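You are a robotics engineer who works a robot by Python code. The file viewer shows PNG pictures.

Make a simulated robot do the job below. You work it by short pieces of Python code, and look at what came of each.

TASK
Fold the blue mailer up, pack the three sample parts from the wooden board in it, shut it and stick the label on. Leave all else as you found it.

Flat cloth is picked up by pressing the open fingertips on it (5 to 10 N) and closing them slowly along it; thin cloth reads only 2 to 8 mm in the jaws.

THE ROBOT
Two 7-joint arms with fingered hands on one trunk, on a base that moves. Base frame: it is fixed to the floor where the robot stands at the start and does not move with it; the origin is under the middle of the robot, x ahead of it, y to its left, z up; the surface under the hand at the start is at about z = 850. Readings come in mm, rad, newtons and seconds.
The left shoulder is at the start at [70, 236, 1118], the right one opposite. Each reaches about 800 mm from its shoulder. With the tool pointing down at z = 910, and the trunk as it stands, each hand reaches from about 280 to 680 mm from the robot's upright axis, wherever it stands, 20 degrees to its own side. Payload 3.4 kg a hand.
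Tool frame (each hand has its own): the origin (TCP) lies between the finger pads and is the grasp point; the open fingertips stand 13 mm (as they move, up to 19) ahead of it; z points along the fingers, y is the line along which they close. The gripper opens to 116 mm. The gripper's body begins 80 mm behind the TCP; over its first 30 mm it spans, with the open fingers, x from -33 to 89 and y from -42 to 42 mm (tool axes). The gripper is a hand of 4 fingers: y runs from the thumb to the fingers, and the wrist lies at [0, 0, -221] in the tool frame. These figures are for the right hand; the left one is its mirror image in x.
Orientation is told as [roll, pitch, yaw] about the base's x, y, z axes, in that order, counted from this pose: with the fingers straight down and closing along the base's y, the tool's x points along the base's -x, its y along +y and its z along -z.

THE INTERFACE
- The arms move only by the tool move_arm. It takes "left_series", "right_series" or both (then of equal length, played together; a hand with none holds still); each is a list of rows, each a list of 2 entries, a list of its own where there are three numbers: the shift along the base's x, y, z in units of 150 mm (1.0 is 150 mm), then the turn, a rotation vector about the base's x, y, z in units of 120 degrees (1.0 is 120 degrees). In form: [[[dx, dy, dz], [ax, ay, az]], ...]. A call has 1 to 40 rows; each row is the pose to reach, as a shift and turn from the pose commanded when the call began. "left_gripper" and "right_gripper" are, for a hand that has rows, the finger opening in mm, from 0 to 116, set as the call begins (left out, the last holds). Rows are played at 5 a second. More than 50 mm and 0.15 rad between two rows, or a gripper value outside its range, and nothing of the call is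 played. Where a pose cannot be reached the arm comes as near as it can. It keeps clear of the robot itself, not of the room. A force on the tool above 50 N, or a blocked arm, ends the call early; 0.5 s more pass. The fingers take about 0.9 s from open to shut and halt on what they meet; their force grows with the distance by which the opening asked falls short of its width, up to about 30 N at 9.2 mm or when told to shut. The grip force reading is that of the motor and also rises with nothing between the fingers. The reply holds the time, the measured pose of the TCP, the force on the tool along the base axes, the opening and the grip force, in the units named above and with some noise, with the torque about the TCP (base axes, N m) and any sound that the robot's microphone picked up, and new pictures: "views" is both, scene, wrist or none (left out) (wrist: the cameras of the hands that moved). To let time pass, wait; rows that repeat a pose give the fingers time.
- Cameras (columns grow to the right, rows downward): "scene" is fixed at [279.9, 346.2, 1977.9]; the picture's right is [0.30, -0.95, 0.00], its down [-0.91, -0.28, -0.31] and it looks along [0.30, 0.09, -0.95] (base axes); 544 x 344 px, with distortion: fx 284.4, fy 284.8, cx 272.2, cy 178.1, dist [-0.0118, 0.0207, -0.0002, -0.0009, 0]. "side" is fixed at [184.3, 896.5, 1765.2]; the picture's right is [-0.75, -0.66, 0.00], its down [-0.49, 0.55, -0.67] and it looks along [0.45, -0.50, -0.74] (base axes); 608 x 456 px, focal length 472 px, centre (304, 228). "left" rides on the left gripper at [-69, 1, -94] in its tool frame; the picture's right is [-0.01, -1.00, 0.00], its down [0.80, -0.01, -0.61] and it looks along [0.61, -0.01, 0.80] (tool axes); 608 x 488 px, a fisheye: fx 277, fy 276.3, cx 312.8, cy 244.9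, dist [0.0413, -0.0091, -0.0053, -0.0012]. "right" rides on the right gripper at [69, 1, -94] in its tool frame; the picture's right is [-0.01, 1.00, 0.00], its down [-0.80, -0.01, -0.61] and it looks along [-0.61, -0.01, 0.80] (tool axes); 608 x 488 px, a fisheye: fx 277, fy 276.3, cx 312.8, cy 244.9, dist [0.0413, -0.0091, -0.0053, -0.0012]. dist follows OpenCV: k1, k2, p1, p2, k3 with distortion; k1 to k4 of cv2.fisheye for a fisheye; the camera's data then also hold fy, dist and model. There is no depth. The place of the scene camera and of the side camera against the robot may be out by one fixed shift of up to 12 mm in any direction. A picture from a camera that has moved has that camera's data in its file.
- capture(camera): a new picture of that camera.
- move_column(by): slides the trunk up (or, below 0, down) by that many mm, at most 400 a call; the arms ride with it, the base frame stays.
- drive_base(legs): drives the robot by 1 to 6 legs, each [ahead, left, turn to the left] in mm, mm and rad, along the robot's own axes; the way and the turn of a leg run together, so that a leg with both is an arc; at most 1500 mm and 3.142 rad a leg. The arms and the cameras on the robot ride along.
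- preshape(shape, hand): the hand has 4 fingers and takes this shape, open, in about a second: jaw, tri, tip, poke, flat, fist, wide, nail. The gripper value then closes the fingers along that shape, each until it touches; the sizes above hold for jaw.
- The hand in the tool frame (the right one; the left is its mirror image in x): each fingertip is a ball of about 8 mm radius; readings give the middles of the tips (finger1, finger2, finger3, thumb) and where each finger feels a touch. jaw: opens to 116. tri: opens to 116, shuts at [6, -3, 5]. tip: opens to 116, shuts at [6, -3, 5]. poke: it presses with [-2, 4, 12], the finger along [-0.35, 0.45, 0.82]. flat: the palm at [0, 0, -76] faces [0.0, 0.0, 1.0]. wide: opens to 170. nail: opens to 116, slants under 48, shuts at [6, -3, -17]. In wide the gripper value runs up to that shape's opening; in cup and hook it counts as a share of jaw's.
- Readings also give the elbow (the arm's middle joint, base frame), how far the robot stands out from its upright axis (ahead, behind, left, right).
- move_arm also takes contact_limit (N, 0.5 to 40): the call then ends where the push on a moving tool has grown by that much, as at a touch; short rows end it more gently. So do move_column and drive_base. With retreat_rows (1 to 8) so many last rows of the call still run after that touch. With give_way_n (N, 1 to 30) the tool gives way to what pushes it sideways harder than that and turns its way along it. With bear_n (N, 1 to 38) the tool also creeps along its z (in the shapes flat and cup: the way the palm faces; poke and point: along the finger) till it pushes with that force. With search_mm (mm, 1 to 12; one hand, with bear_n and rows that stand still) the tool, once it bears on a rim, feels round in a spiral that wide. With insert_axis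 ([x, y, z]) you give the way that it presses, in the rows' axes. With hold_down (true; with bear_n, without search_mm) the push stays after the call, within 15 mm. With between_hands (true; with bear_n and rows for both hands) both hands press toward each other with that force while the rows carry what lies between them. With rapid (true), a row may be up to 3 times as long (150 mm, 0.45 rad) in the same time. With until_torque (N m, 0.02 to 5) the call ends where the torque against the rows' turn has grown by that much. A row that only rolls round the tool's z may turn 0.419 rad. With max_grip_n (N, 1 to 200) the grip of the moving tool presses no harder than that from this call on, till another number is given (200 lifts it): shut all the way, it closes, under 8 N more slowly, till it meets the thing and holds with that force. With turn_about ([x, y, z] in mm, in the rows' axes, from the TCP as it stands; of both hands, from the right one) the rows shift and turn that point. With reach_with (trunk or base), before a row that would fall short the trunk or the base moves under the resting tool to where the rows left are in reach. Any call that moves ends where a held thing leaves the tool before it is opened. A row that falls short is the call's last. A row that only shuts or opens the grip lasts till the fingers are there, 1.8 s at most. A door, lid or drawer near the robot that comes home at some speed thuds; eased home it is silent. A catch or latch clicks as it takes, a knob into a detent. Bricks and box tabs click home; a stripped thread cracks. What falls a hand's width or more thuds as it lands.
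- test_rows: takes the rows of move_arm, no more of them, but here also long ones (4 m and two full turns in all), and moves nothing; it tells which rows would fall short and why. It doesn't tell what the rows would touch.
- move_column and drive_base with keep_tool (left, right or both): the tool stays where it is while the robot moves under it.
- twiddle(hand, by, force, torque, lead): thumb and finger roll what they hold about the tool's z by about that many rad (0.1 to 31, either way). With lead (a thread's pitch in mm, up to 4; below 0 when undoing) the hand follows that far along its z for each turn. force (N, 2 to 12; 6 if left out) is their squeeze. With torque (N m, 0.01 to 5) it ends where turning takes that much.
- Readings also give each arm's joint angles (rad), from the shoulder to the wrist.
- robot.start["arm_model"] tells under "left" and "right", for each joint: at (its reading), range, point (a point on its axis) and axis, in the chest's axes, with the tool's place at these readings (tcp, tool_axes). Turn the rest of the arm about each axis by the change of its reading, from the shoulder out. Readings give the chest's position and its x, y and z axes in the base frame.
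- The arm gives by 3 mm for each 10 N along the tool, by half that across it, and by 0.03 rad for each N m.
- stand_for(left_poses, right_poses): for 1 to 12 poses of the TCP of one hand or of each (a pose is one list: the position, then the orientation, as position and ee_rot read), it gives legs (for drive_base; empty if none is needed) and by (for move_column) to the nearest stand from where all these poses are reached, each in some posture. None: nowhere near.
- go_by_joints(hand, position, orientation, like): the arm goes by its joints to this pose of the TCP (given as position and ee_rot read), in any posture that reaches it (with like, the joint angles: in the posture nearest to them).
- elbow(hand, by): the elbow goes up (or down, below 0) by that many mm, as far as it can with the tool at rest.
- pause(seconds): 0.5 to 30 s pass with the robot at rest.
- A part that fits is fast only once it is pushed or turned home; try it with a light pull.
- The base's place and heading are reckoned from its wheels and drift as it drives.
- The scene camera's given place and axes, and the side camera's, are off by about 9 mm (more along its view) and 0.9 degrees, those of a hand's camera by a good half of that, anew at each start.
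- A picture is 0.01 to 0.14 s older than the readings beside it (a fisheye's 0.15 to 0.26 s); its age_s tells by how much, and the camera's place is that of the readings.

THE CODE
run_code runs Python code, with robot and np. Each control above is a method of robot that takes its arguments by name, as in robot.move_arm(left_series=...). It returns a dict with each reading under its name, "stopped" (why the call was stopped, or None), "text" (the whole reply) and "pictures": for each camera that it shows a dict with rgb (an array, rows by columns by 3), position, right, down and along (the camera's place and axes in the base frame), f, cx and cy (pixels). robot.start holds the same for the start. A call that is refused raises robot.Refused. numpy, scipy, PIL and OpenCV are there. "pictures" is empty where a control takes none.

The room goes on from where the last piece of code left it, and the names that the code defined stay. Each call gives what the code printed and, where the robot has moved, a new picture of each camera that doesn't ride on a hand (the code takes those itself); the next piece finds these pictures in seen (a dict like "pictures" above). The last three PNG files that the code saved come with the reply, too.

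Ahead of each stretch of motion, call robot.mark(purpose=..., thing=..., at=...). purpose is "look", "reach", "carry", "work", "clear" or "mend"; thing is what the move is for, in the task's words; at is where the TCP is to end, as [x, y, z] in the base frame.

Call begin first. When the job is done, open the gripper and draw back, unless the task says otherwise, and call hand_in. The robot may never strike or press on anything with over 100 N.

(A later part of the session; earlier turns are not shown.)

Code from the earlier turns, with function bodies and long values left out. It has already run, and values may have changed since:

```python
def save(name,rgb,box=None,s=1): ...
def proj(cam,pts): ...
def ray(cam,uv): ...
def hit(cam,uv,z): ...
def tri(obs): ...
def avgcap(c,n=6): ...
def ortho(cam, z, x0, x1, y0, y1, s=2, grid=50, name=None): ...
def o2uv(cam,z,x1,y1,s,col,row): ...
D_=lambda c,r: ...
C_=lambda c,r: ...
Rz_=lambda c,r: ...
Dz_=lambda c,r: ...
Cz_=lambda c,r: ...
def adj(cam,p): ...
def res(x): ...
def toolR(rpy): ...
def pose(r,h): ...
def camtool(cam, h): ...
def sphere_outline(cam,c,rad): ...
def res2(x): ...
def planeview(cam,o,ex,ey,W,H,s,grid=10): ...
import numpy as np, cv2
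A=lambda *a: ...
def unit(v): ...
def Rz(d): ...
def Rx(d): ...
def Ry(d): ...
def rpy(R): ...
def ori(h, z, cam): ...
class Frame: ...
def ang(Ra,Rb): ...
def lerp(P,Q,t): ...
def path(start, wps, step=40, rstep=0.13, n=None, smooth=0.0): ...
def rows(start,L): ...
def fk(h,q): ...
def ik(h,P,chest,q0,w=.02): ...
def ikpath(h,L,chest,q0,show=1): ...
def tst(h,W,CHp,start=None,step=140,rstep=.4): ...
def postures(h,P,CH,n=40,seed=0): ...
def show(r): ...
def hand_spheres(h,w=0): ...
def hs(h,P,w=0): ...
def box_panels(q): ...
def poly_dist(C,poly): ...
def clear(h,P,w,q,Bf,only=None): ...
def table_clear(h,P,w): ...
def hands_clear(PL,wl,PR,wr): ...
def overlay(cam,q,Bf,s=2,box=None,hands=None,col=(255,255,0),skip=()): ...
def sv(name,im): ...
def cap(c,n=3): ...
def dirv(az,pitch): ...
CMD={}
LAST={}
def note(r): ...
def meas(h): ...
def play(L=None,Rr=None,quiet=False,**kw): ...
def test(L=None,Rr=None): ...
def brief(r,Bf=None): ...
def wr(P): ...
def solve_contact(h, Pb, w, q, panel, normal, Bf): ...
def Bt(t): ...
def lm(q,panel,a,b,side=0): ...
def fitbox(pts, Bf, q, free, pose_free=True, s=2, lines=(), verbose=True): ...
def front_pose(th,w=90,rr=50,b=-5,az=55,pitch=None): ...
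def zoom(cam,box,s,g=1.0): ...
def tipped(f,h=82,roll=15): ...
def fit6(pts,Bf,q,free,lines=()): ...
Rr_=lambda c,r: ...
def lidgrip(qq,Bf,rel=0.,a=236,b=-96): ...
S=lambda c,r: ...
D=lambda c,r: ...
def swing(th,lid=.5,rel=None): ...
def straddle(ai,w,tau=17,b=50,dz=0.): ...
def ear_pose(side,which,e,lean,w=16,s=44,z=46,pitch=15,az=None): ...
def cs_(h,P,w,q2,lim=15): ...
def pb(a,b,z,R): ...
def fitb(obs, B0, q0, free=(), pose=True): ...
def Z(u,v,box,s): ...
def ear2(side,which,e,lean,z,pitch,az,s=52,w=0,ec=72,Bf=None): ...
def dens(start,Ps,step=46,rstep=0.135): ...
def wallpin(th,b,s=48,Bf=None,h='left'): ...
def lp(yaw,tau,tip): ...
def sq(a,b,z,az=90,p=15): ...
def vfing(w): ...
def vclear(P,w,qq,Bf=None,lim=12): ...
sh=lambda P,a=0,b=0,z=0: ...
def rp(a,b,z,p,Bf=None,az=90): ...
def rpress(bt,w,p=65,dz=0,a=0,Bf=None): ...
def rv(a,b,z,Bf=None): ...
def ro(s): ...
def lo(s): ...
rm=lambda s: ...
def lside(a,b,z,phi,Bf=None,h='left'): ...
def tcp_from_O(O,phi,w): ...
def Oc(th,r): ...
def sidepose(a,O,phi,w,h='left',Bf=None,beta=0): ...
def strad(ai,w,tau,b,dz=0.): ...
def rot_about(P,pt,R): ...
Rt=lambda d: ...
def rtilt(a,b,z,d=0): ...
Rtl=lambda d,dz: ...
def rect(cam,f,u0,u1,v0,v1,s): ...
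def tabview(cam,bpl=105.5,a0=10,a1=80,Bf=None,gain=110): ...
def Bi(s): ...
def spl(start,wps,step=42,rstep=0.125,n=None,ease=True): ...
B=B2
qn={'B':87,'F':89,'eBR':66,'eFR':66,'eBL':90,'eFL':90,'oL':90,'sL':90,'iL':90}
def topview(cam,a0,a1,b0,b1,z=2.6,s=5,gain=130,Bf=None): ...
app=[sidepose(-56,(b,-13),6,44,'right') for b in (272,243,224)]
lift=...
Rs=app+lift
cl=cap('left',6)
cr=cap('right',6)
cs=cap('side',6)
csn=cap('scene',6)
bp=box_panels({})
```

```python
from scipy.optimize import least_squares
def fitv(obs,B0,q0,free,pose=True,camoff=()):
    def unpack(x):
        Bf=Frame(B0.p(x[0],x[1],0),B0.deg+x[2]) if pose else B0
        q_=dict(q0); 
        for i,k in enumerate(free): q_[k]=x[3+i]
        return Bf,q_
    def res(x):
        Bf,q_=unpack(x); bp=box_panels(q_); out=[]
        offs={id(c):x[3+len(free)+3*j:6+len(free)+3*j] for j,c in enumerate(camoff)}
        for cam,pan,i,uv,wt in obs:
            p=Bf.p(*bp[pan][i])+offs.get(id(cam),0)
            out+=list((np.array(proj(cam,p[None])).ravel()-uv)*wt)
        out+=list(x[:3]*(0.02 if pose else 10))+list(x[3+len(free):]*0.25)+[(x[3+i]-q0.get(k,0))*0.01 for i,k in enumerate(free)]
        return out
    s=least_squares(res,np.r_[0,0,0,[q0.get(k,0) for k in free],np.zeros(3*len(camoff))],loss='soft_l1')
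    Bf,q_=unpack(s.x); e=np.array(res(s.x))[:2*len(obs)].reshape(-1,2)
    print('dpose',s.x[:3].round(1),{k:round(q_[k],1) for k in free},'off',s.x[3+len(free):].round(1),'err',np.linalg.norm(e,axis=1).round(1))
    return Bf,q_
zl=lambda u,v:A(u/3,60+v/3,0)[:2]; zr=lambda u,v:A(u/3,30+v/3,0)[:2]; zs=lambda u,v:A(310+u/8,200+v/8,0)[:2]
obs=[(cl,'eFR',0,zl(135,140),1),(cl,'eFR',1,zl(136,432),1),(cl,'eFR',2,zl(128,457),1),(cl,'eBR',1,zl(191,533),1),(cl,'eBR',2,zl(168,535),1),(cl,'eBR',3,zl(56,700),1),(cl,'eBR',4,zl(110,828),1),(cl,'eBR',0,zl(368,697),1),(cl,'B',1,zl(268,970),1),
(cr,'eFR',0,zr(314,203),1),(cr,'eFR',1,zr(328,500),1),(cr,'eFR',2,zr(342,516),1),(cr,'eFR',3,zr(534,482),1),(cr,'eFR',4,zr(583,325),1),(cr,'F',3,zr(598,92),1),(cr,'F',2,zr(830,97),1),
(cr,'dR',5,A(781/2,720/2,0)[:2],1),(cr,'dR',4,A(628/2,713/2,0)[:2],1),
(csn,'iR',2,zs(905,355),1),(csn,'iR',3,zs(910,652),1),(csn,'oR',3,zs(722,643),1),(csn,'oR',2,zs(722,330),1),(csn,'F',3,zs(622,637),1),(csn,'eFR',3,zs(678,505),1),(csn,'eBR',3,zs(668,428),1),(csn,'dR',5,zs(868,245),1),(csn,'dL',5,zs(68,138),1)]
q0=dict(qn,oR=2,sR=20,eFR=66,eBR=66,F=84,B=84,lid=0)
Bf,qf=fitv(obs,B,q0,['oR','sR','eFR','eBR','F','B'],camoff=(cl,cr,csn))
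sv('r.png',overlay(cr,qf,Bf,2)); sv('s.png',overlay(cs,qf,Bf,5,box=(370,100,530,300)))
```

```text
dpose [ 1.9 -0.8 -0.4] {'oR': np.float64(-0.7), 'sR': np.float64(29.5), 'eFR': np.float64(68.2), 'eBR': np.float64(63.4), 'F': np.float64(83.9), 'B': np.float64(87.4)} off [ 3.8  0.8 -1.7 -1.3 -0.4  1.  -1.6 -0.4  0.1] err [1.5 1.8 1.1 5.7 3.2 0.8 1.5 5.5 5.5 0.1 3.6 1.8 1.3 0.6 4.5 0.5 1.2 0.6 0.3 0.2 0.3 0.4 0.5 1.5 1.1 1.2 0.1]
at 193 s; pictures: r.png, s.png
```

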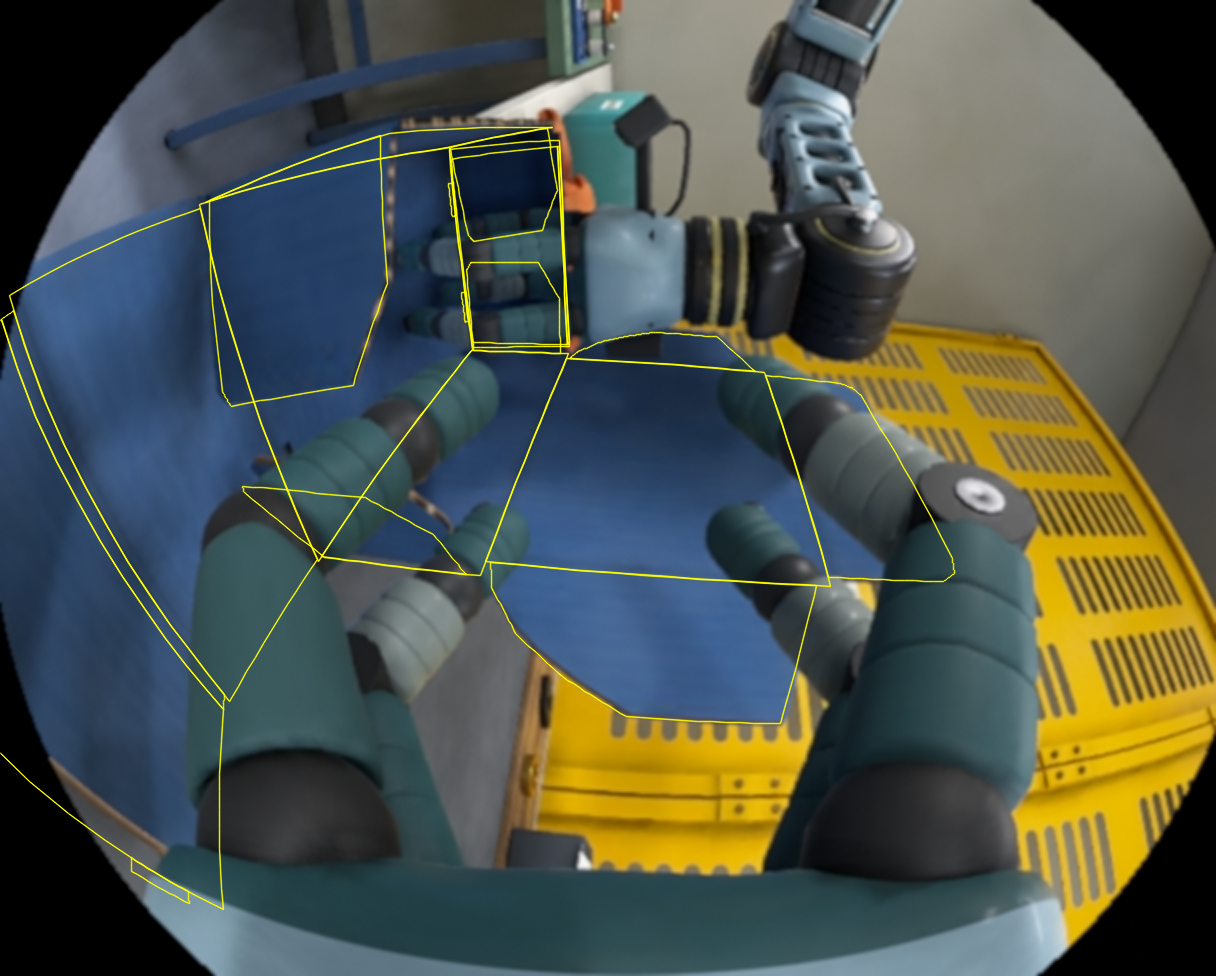

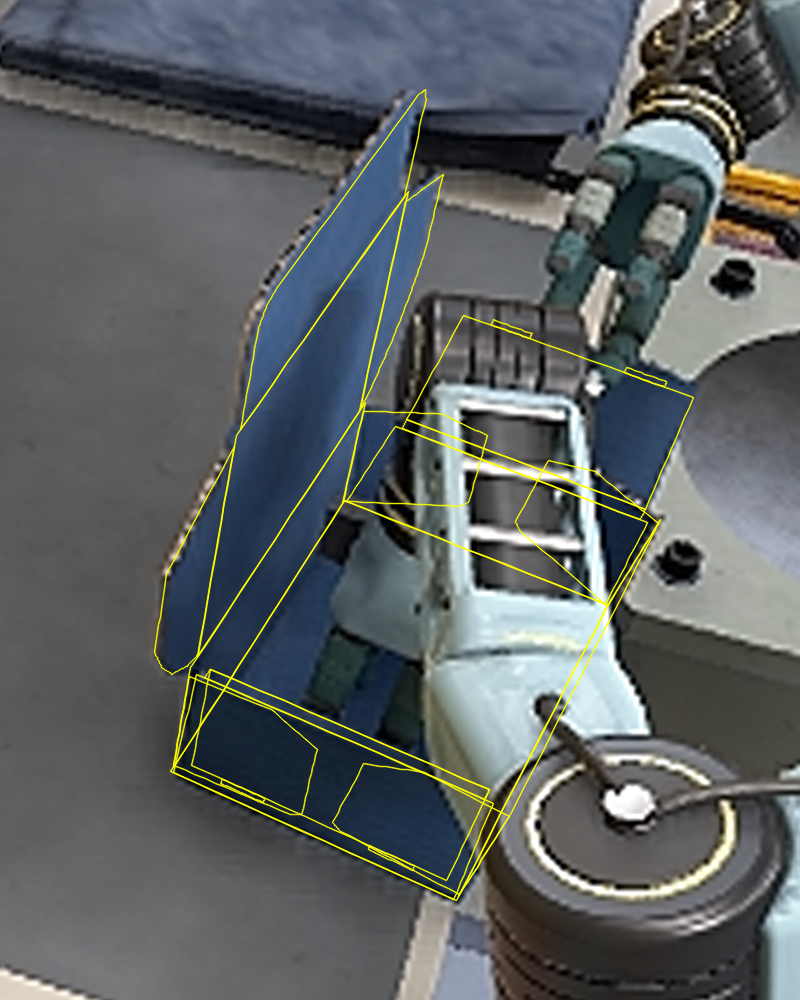

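```python
B=Frame(B.p(1,-0.5,0),B.deg-0.2)
qn=dict(qn,oR=0,sR=30,iR=0,eFR=68,eBR=64,F=83,B=86)
def lear(O,phi,w,a=0): return sidepose(a,O,phi,w,'left')
def flap_push(th,al,s,phi,a,beta=0,gap=0,w=0,h='right'):
    # closed-hand pose touching the inner wall (s>0: mm past the crease) or outer wall (s<0)
    t=np.radians(th); u=np.radians(th+(al if s>0 else 0))
    C=np.array([113.5+73.3*np.cos(t),1.3+73.3*np.sin(t)])
    d=np.array([np.cos(u),np.sin(u)]); nrm=np.array([np.sin(u),-np.cos(u)])
    c=C+s*d+(9.3+gap)*nrm
    f=np.radians(phi); ydir=np.array([-np.sin(f),np.cos(f)])
    O=c if ydir@nrm>0 else c-(w+16)*ydir
    return sidepose(a,O,phi,w,h,None,beta)
L_=CMD['left']; R_=CMD['right']
LE0=lear((-80,10.6),84,72)
Ls=spl(L_,[sh(L_,z=30,b=-15),lside(0,-35,88,87),lside(0,-100,96,85),sh(LE0,z=45),sh(LE0,z=8)],step=36)+[sh(LE0,z=1),sh(LE0,z=-4),sh(LE0,z=-5)]
RP0=flap_push(0,30,22,-8,-60,-12,gap=6)
print(B.I(RP0)[0])
Rs=spl(R_,[lside(-22,240,118,2,B,'right'),sidepose(-52,(295,50),-3,0,'right',None,-8),sidepose(-62,(275,-18),-8,0,'right',None,-12),RP0],n=len(Ls)+1)
Ls=[L_]+Ls
for PL,PR in zip(Ls,Rs):
    hc=hands_clear(PL,72,PR,10); hc=hc[0] if isinstance(hc,tuple) else hc
    print(B.I(PL)[0].round(0),cs_('left',PL,72,qn,12),'|',B.I(PR)[0].round(0),cs_('right',PR,0,qn,14),np.round(table_clear('right',PR,0)[0]),round(float(hc)))
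test(L=Ls,Rr=Rs)
```

```text
[ -60.    -217.341   -9.568]
[-1. 38. 17.] {'base': (1.5, 7), 'eFL': (4.1, 3), 'eBL': (4.0, 3), 'oL': (6.8, 3), 'sL': (10.8, 3), 'iL': (0.3, 3)} | [  -9. -184.  130.] {} 90.0 154
[-1. 30. 37.] {'sL': (8.6, 3), 'iL': (8.6, 3)} | [ -15. -211.  126.] {} 86.0 166
[-0.  7. 64.] {} | [ -21. -237.  119.] {} 78.0 166
[ -0. -22.  83.] {} | [ -29. -261.  108.] {} 67.0 161
[  0. -56.  92.] {} | [ -38. -282.   92.] {} 52.0 152
[  0. -91.  96.] {} | [ -48. -298.   71.] {} 40.0 142
[  -0. -119.   79.] {} | [ -54. -299.   44.] {} 31.0 121
[  -0. -123.   44.] {} | [ -58. -294.   17.] {} 26.0 113
[  -0. -123.   28.] {'base': (8.0, 7)} | [ -61. -285.   -9.] {} 26.0 106
[  -0. -123.   21.] {'base': (1.0, 7), 'oR': (10.2, 7)} | [ -63. -258.  -11.] {} 23.0 80
[  -0. -123.   16.] {'base': (-4.0, 7), 'oR': (5.2, 7)} | [ -61. -230.  -10.] {'iR': (13.3, 7)} 17.0 52
[  -0. -123.   15.] {'base': (-5.0, 7), 'oR': (4.2, 7)} | [ -60. -217.  -10.] {'sR': (11.0, 7), 'iR': (7.0, 7)} 14.0 40
12 rows: every row is in reach
at 193 s; pictures: scene, side
```

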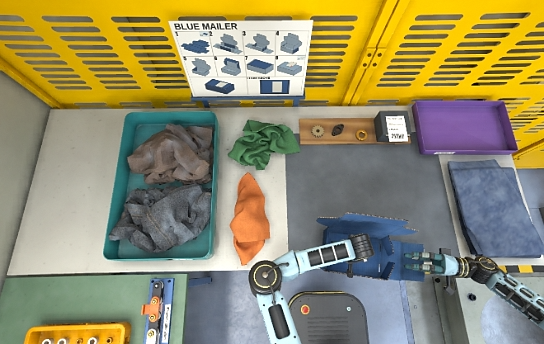

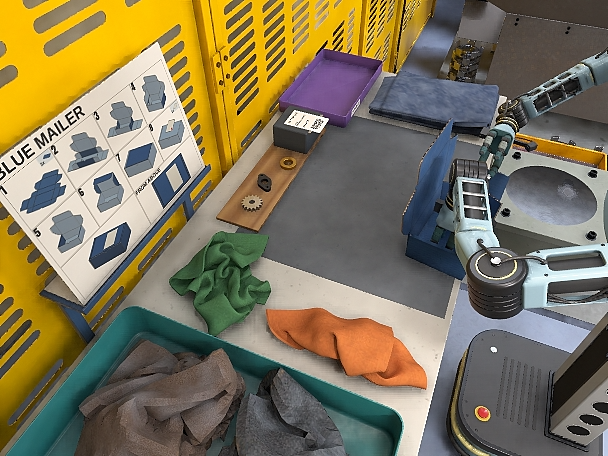

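```python
LE0=lear((-80,10.6),84,64)
Ls=spl(L_,[sh(L_,z=22,b=-16),lside(0,-35,88,87),lside(0,-98,96,85),sh(LE0,z=45),sh(LE0,z=8)],step=34)+[sh(LE0,z=1),sh(LE0,z=-4),sh(LE0,z=-5)]
Rs=spl(R_,[lside(-22,240,118,2,B,'right'),sidepose(-52,(295,50),-3,0,'right',None,-8),sidepose(-62,(275,-18),-8,0,'right',None,-12),RP0],n=len(Ls))
print([B.I(P)[0].round(0) for P in Ls[:3]],len(Ls))
robot.mark(purpose='mend',thing='right ears and right side wall of the blue mailer',at=LE0[0].round(0).tolist())
r=play(L=Ls,Rr=Rs,left_gripper=64,right_gripper=0)
cl=cap('left'); cr=cap('right')
sv('l.png',overlay(cl,qn,B,2)); sv('r.png',overlay(cr,qn,B,2))
```

```text
[array([-1., 28., 32.]), array([-0.,  8., 55.]), array([ -0., -13.,  77.])] 12
t 196.4 stopped: None ['left_touch: [-, -, [19.2, -44.2, 12.7], [-17.7, -44.0, 13.5]]', "left joints allow a turn about the tool's z of: [5.76, -0.175]", "right joints allow a turn about the tool's z of: [2.793, -4.189]", 'stops so far: 1, the hardest at 54 N']
  left box pos [   0.3 -119.2   17.5] err [0.3 0.  2.7] 0.019 F [ 1.5 -0.7 16.7] T [ 0.71  0.07 -0.01] w 62.8 g 0.1
  right box pos [ -57.3 -214.5   -9.5] err [2.7 2.8 0.1] 0.004 F [-0.3  1.3  0.7] T [ 0.03  0.04 -0.01] w 0.2 g 30.4
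at 196 s; pictures: scene, side, l.png, r.png
```

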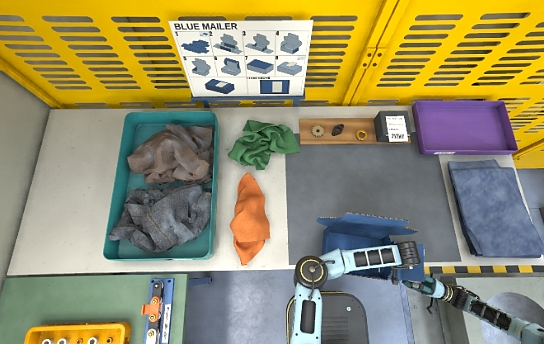

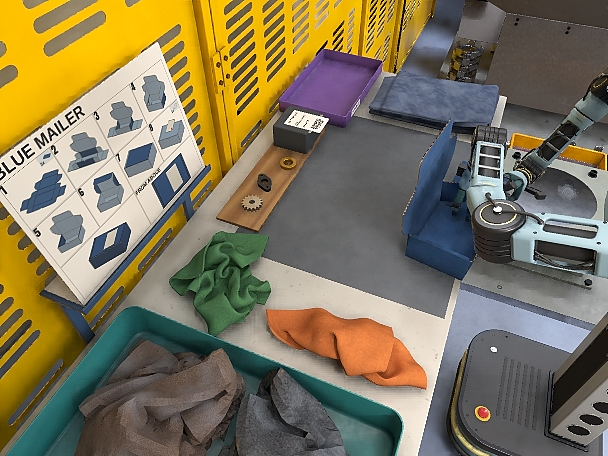

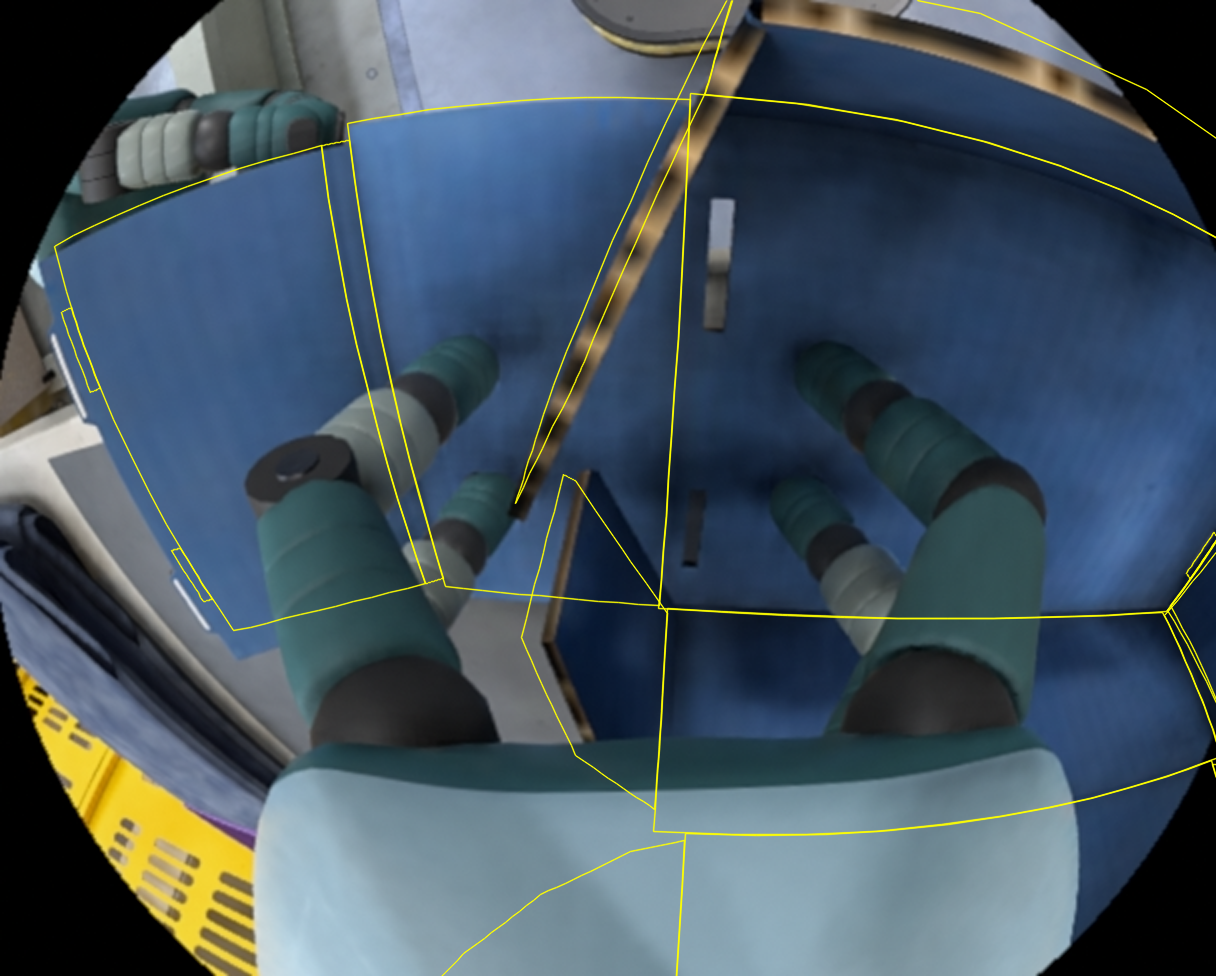

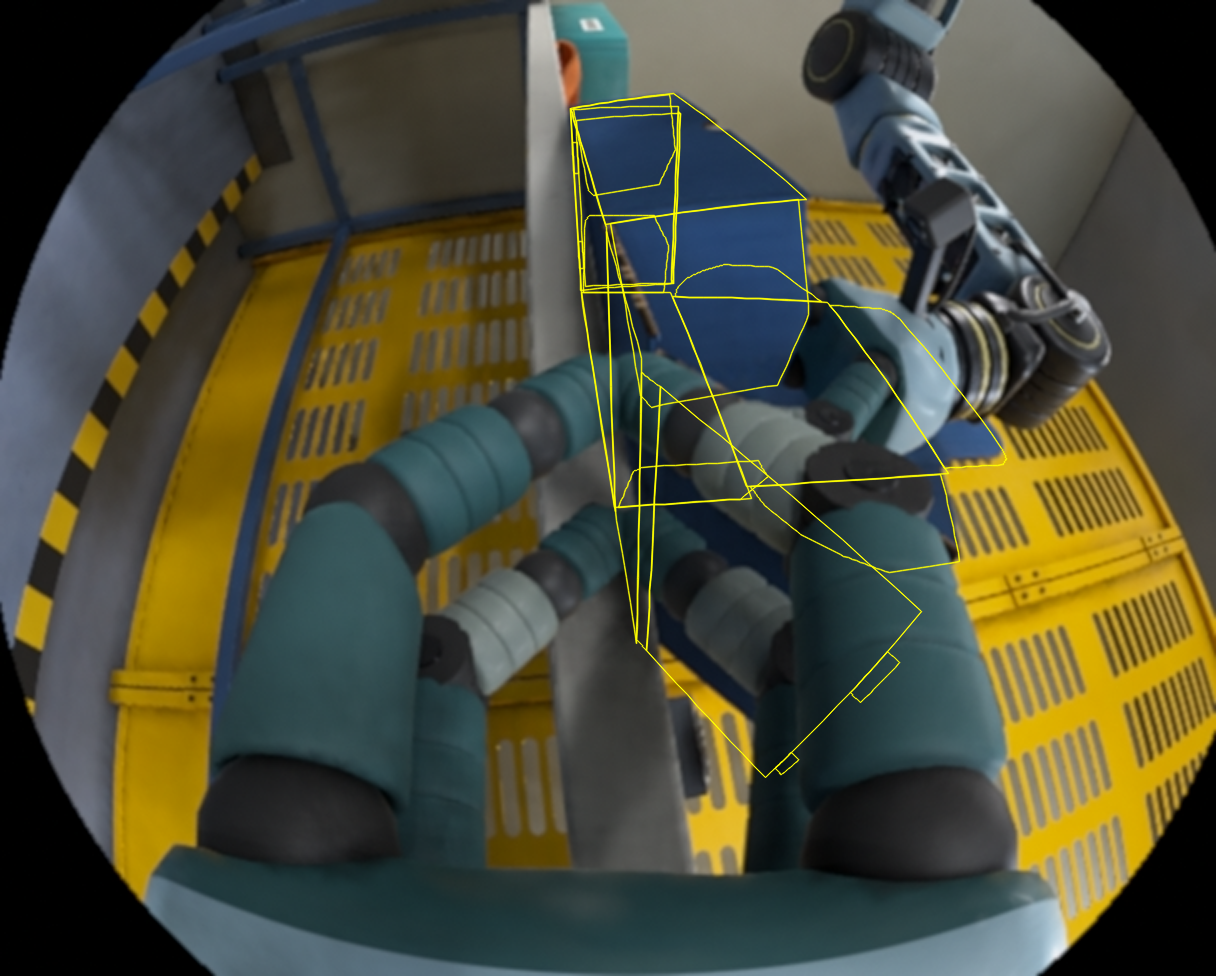

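```python
Ls=[lear((-80,6.5),84,w) for w in (48,30,14,6)]+[lear((-80+dd,6.0),p,6) for p,dd in ((80,0.5),(76,1.1),(72,1.7),(72,1.7))]
robot.mark(purpose='work',thing='right ears of the blue mailer',at=Ls[-1][0].round(0).tolist())
r=play(L=Ls,left_gripper=6)
qn.update(eFR=108,eBR=108,sR=35)
cl=cap('left'); cr=cap('right')
sv('l.png',overlay(cl,qn,B,2))
```

```text
t 198.4 stopped: None ['left_touch: [[-20.6, 2.0, 0.1], [22.0, 2.3, 1.2], [17.4, -4.7, 3.8], [-16.7, -6.4, 6.4]]', "left joints allow a turn about the tool's z of: [5.76, -0.175]", 'stops so far: 1, the hardest at 54 N']
  left box pos [ -0.8 -86.9  13.9] err [-0.8  0.3 -0.3] 0.005 F [-0.1 -0.1  7.3] T [ 0.11  0.1  -0.05] w 15.9 g 10.4
  right box pos [ -57.6 -216.4   -9.4] err [2.4 1.  0.2] 0.005 F [0.4 1.1 0. ] T [ 0.02 -0.01 -0.03] w 0.2 g 30.7
at 198 s; pictures: scene, side, l.png
```

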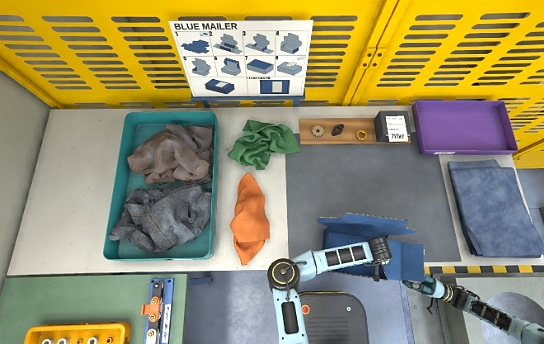

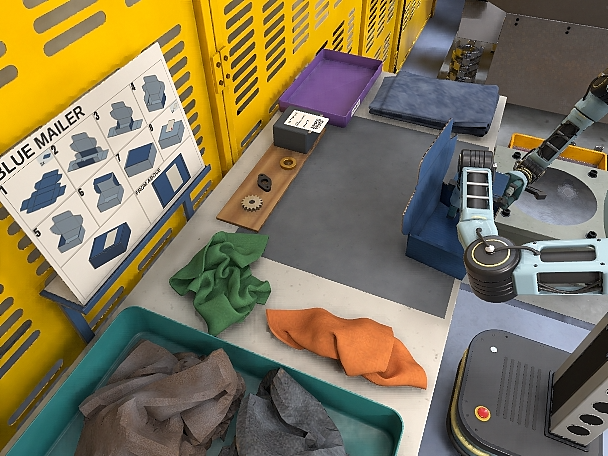

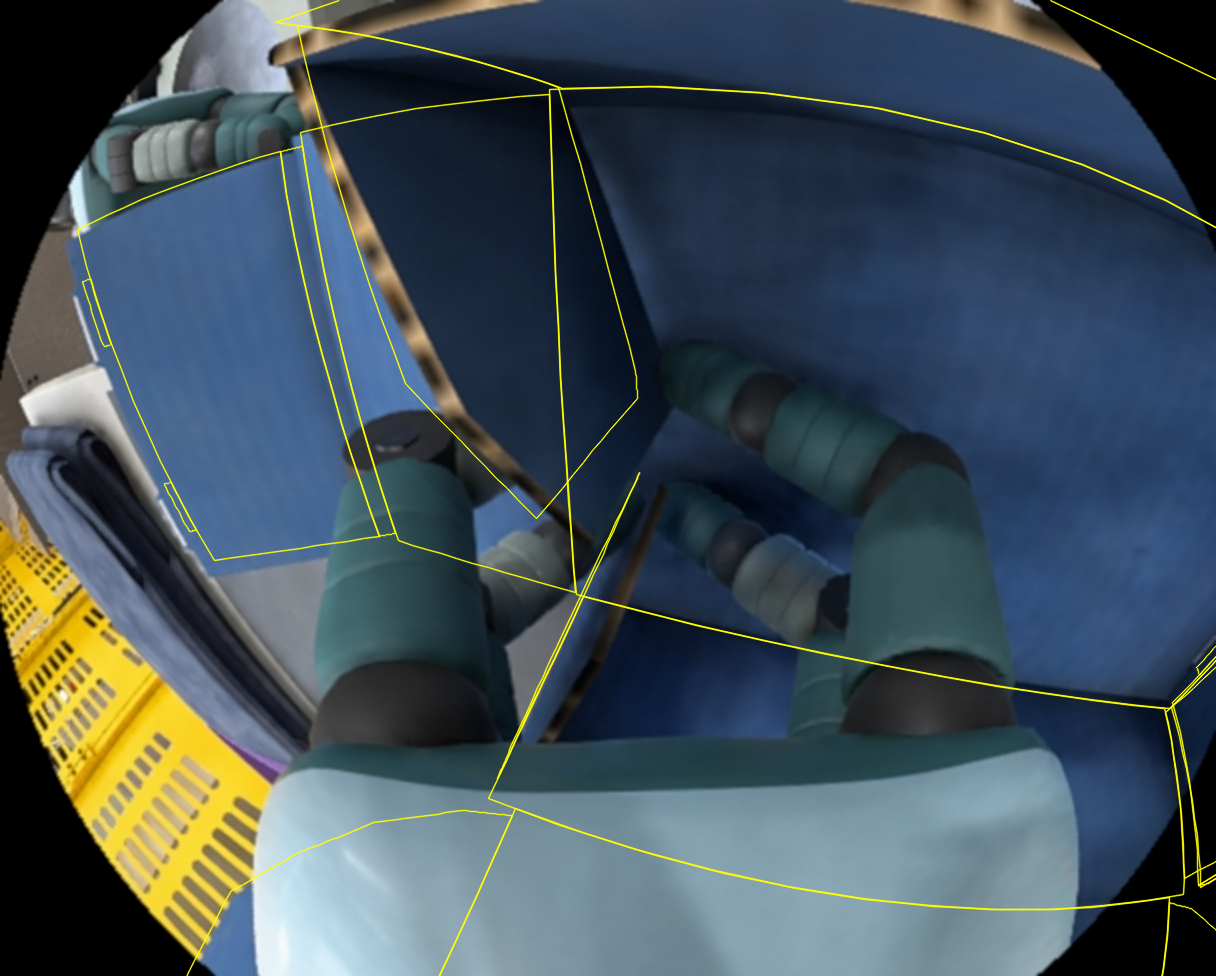

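```python
B=Frame(B.p(0.5,3,0),B.deg)
qn.update(eFR=112,eBR=112,F=86)
LH=sh(CMD['left'],z=-2)
sched=[(0,37,-8,-59,-12),(4,44,-8,-58,-12),(11,45,-6,-55,-11),(20,45,-4,-48,-9),(30,45,-2,-38,-6),(41,45,0,-26,-3),(52,45,2,-14,0),(62,45,4,-6,0),(68,45,5,-2,0),(71,45,5,0,0)]
Rs=[flap_push(th,al,20,ph,a,be) for th,al,ph,a,be in sched]
for (th,al,*_),P in zip(sched,Rs):
    q_=dict(qn,oR=th,sR=al)
    print(th,B.I(P)[0].round(0),cs_('right',P,0,q_,14),np.round(table_clear('right',P,0)[0]),'| left',{k:v for k,v in cs_('left',LH,6,q_,25).items() if k in('oR','sR','iR','taR','tbR')})
test(Rr=Rs)
```

```text
0 [ -59. -212.   -3.] {'oR': (9.7, 7), 'sR': (6.0, 7), 'iR': (1.8, 7)} 12.0 | left {'oR': (5.4, 7)}
4 [ -58. -211.    6.] {'oR': (6.8, 7), 'sR': (5.6, 7), 'iR': (0.7, 7)} 10.0 | left {'oR': (5.4, 7)}
11 [ -55. -208.   18.] {'oR': (5.0, 7), 'sR': (4.9, 7), 'iR': (-1.3, 7)} 10.0 | left {'oR': (5.4, 7)}
20 [ -48. -204.   32.] {'oR': (3.7, 7), 'sR': (3.0, 7), 'iR': (-2.7, 7)} 6.0 | left {'oR': (5.4, 7)}
30 [ -38. -196.   47.] {'oR': (2.4, 7), 'sR': (1.7, 7), 'iR': (-1.9, 7)} 4.0 | left {'oR': (5.4, 7)}
41 [ -26. -184.   61.] {'oR': (0.9, 7), 'sR': (0.1, 7), 'iR': (-1.0, 7)} 19.0 | left {'oR': (5.4, 7)}
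52 [ -14. -170.   88.] {'oR': (12.8, 7), 'sR': (7.1, 7), 'iR': (-0.0, 7)} 44.0 | left {'oR': (5.4, 7)}
62 [  -6. -155.   96.] {'oR': (12.8, 7), 'sR': (7.1, 7), 'iR': (-0.0, 7)} 56.0 | left {'oR': (5.1, 7)}
68 [  -2. -146.  100.] {'oR': (12.8, 7), 'sR': (7.1, 7), 'iR': (0.0, 7)} 60.0 | left {'oR': (4.7, 7), 'sR': (21.4, 3), 'iR': (16.2, 10)}
71 [  -0. -141.  101.] {'oR': (12.8, 7), 'sR': (7.1, 7), 'iR': (-0.0, 7)} 62.0 | left {'oR': (3.5, 3), 'sR': (18.6, 2), 'iR': (9.7, 10)}
10 rows: every row is in reach
at 198 s; pictures: scene, side
```

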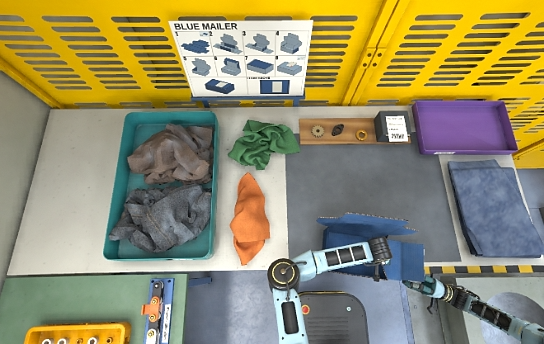

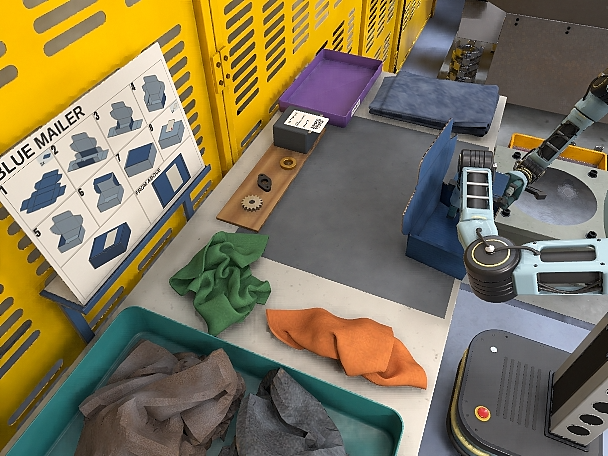

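```python
sched=[(1,39,-8,-59,-12,26),(5,45,-8,-59,-12,26),(12,46,-6,-58,-11,27),(21,46,-4,-57,-10,28),(31,46,-2,-52,-7,28),(42,45,0,-40,-4,28),(53,44,2,-24,-1,13),(63,43,4,-10,0,13),(69,43,5,-2,0,13),(71,43,5,0,0,13)]
Rs=[flap_push(th,al,s_,ph,a,be) for th,al,ph,a,be,s_ in sched]
print([(B.I(P)[0].round(0).tolist(),float(np.round(table_clear('right',P,0)[0]))) for P in Rs])
robot.mark(purpose='work',thing='right outer side wall of the blue mailer',at=Rs[-1][0].round(0).tolist())
r=play(L=[LH]*len(Rs),Rr=Rs)
qn.update(oR=71,sR=43)
cl=cap('left'); cr=cap('right')
sv('l.png',overlay(cl,qn,B,2)); sv('r.png',overlay(cr,qn,B,2))
```

```text
[([-59.0, -217.0, 4.0], 12.0), ([-59.0, -214.0, 13.0], 13.0), ([-58.0, -212.0, 26.0], 18.0), ([-57.0, -206.0, 41.0], 18.0), ([-52.0, -196.0, 56.0], 20.0), ([-40.0, -184.0, 70.0], 28.0), ([-24.0, -170.0, 82.0], 41.0), ([-10.0, -157.0, 90.0], 50.0), ([-2.0, -148.0, 94.0], 54.0), ([0.0, -145.0, 95.0], 55.0)]
t 200.8 stopped: None ['left_touch: [[-22.1, 9.1, 1.7], [17.1, -0.3, 0.1], [20.0, -5.0, 2.7], [-20.1, -6.1, 4.9]]', "left joints allow a turn about the tool's z of: [5.76, -0.175]", "right joints allow a turn about the tool's z of: [2.269, -4.712]", 'stops so far: 1, the hardest at 54 N']
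  left box pos [  7.  -86.2  21.3] err [7.5 4.  9.1] 0.029 F [29.2 13.5 23.9] T [-0.23  0.7   0.36] w 15.4 g 9.7
  right box pos [ -13.7 -155.1   97.4] err [-13.7 -10.2   2.7] 0.025 F [-36.9 -25.5   6.7] T [-0.09  0.05  0.65] w 0.2 g 29.7
at 201 s; pictures: scene, side, l.png, r.png
```

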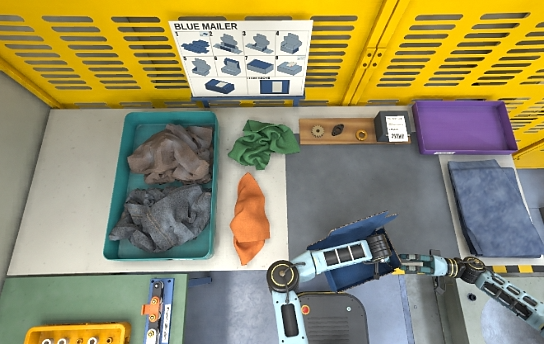

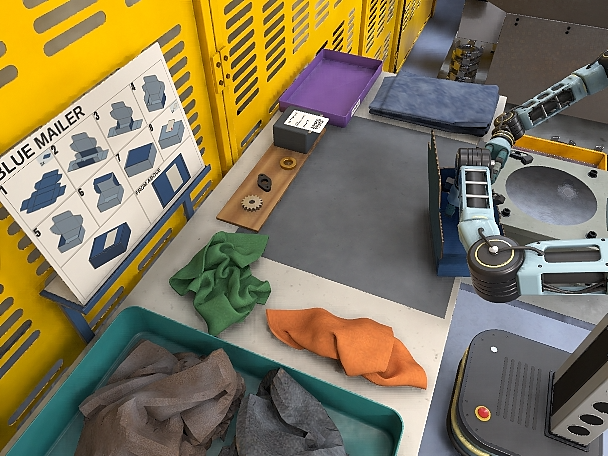

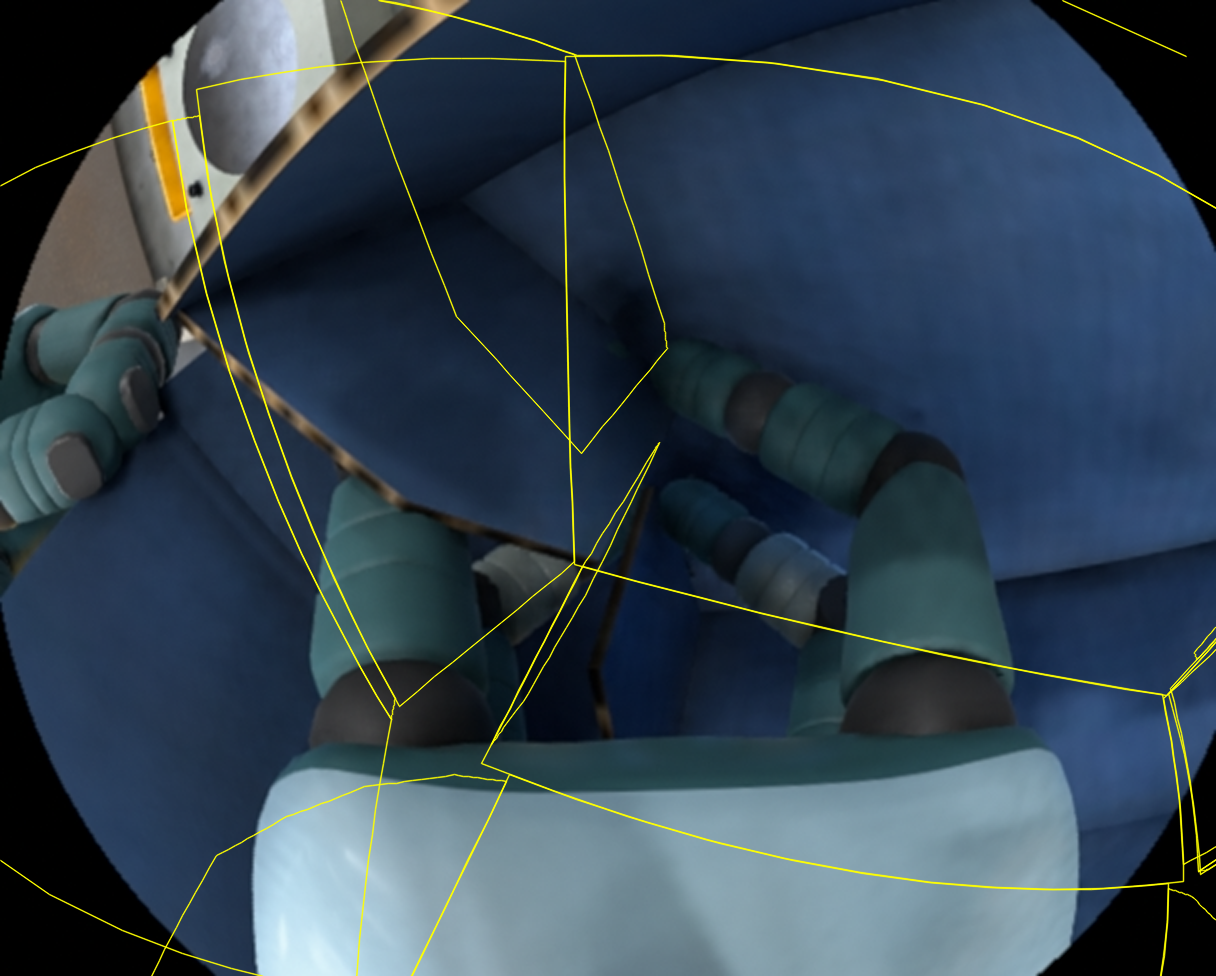

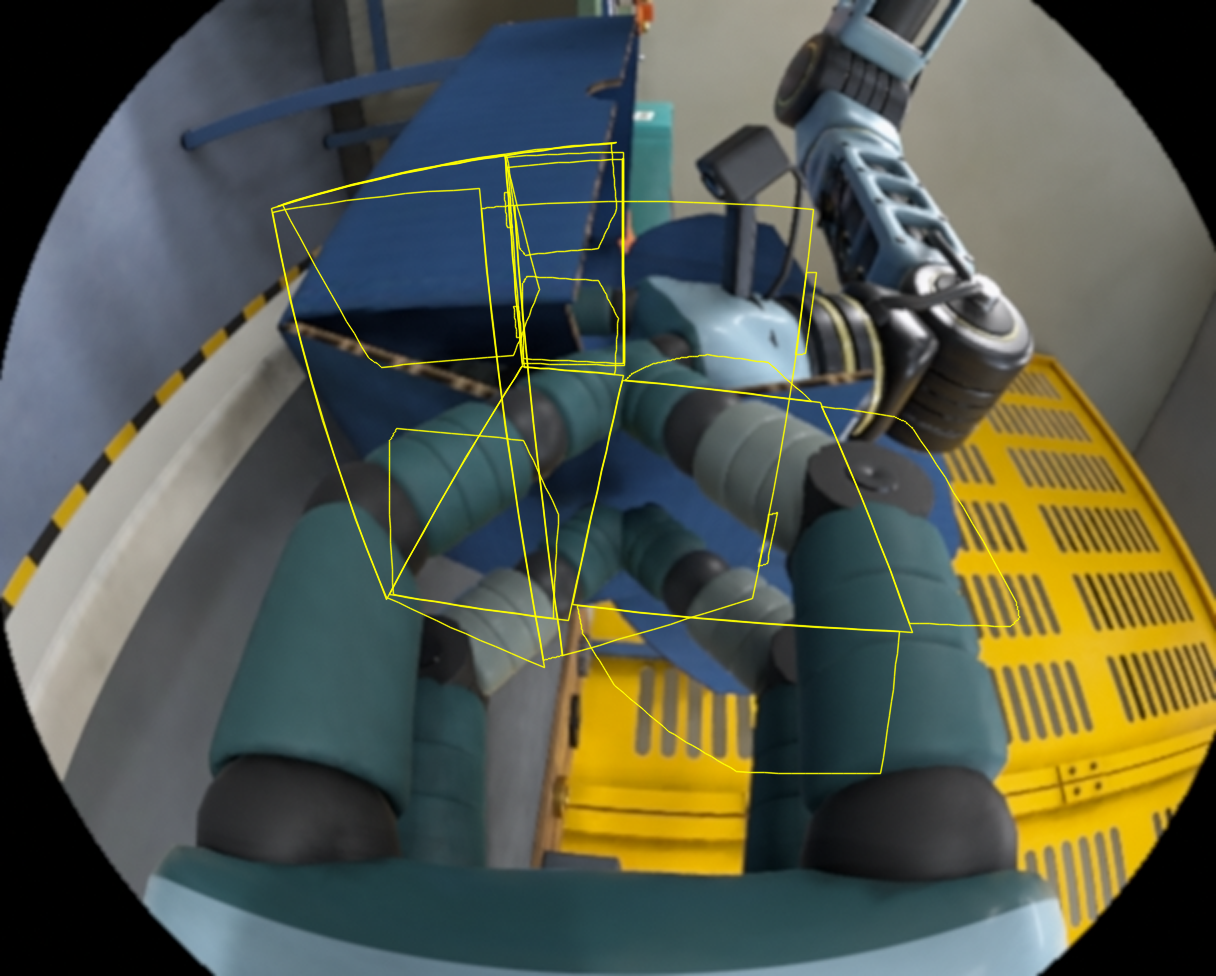

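```python
print(LAST['text'])
cl=cap('left',4); cr=cap('right',4); cs=cap('side',6); csn=cap('scene',6)
sv('r.png',cv2.resize(zoom(cr,(0,0,608,488),1,0.7),None,fx=2,fy=2,interpolation=cv2.INTER_CUBIC)); sv('s.png',zoom(cs,(400,110,550,300),6,0.7)); sv('n.png',zoom(csn,(290,195,450,305),8,0.8))
```

```text
time: 200.8
left_position: [462.7, -20.5, 872.6]
left_ee_rot: [0.321, 0.0, -2.949]
left_contact_force: [26.6, 18.1, 23.9]
left_torque: [-0.34, 0.65, 0.36]
left_width: 15.4
left_grip_force: 9.7
left_shape: jaw
left_fingertips: [[-19.0, 11.0, 3.4], [18.6, 5.3, 1.9], [18.3, -9.5, 1.7], [-19.1, -7.2, 0.0]]
left_touch: [[-22.1, 9.1, 1.7], [17.1, -0.3, 0.1], [20.0, -5.0, 2.7], [-20.1, -6.1, 4.9]]
left_joint angles: [1.169, 0.269, -1.491, 1.644, -1.841, 1.265, 2.779]
left_elbow: [273.7, 299.9, 1093.3]
right_position: [453.5, -91.8, 948.7]
right_ee_rot: [1.484, -0.001, 0.189]
right_contact_force: [-32.2, -31.2, 6.7]
right_torque: [-0.1, 0.03, 0.65]
right_width: 0.2
right_grip_force: 29.7
right_shape: wide
right_fingertips: [[18.7, 4.8, 4.5], [-18.9, 5.5, 4.4], [-19.1, -2.6, 4.1], [19.8, -3.8, 2.3]]
right_joint angles: [0.635, 1.368, -1.318, 1.932, -0.045, 0.852, 0.913]
right_elbow: [338.2, -504.1, 1134.1]
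left joints allow a turn about the tool's z of: [5.76, -0.175]
right joints allow a turn about the tool's z of: [2.269, -4.712]
trunk travel left (down, up): [-703.0, 237.0]
robot x, y, heading: [62.1, -70.1, 0.321]
stands out: [451.0, 263.0, 335.0, 567.0]
chest position: [56.8, -74.6, 1197.4]
chest axes: [[0.9477, 0.3192, 0.003], [-0.3192, 0.9477, 0.003], [-0.0019, -0.0038, 1.0]]
stops so far: 1, the hardest at 54 N
at 201 s; pictures: r.png, s.png, n.png
```

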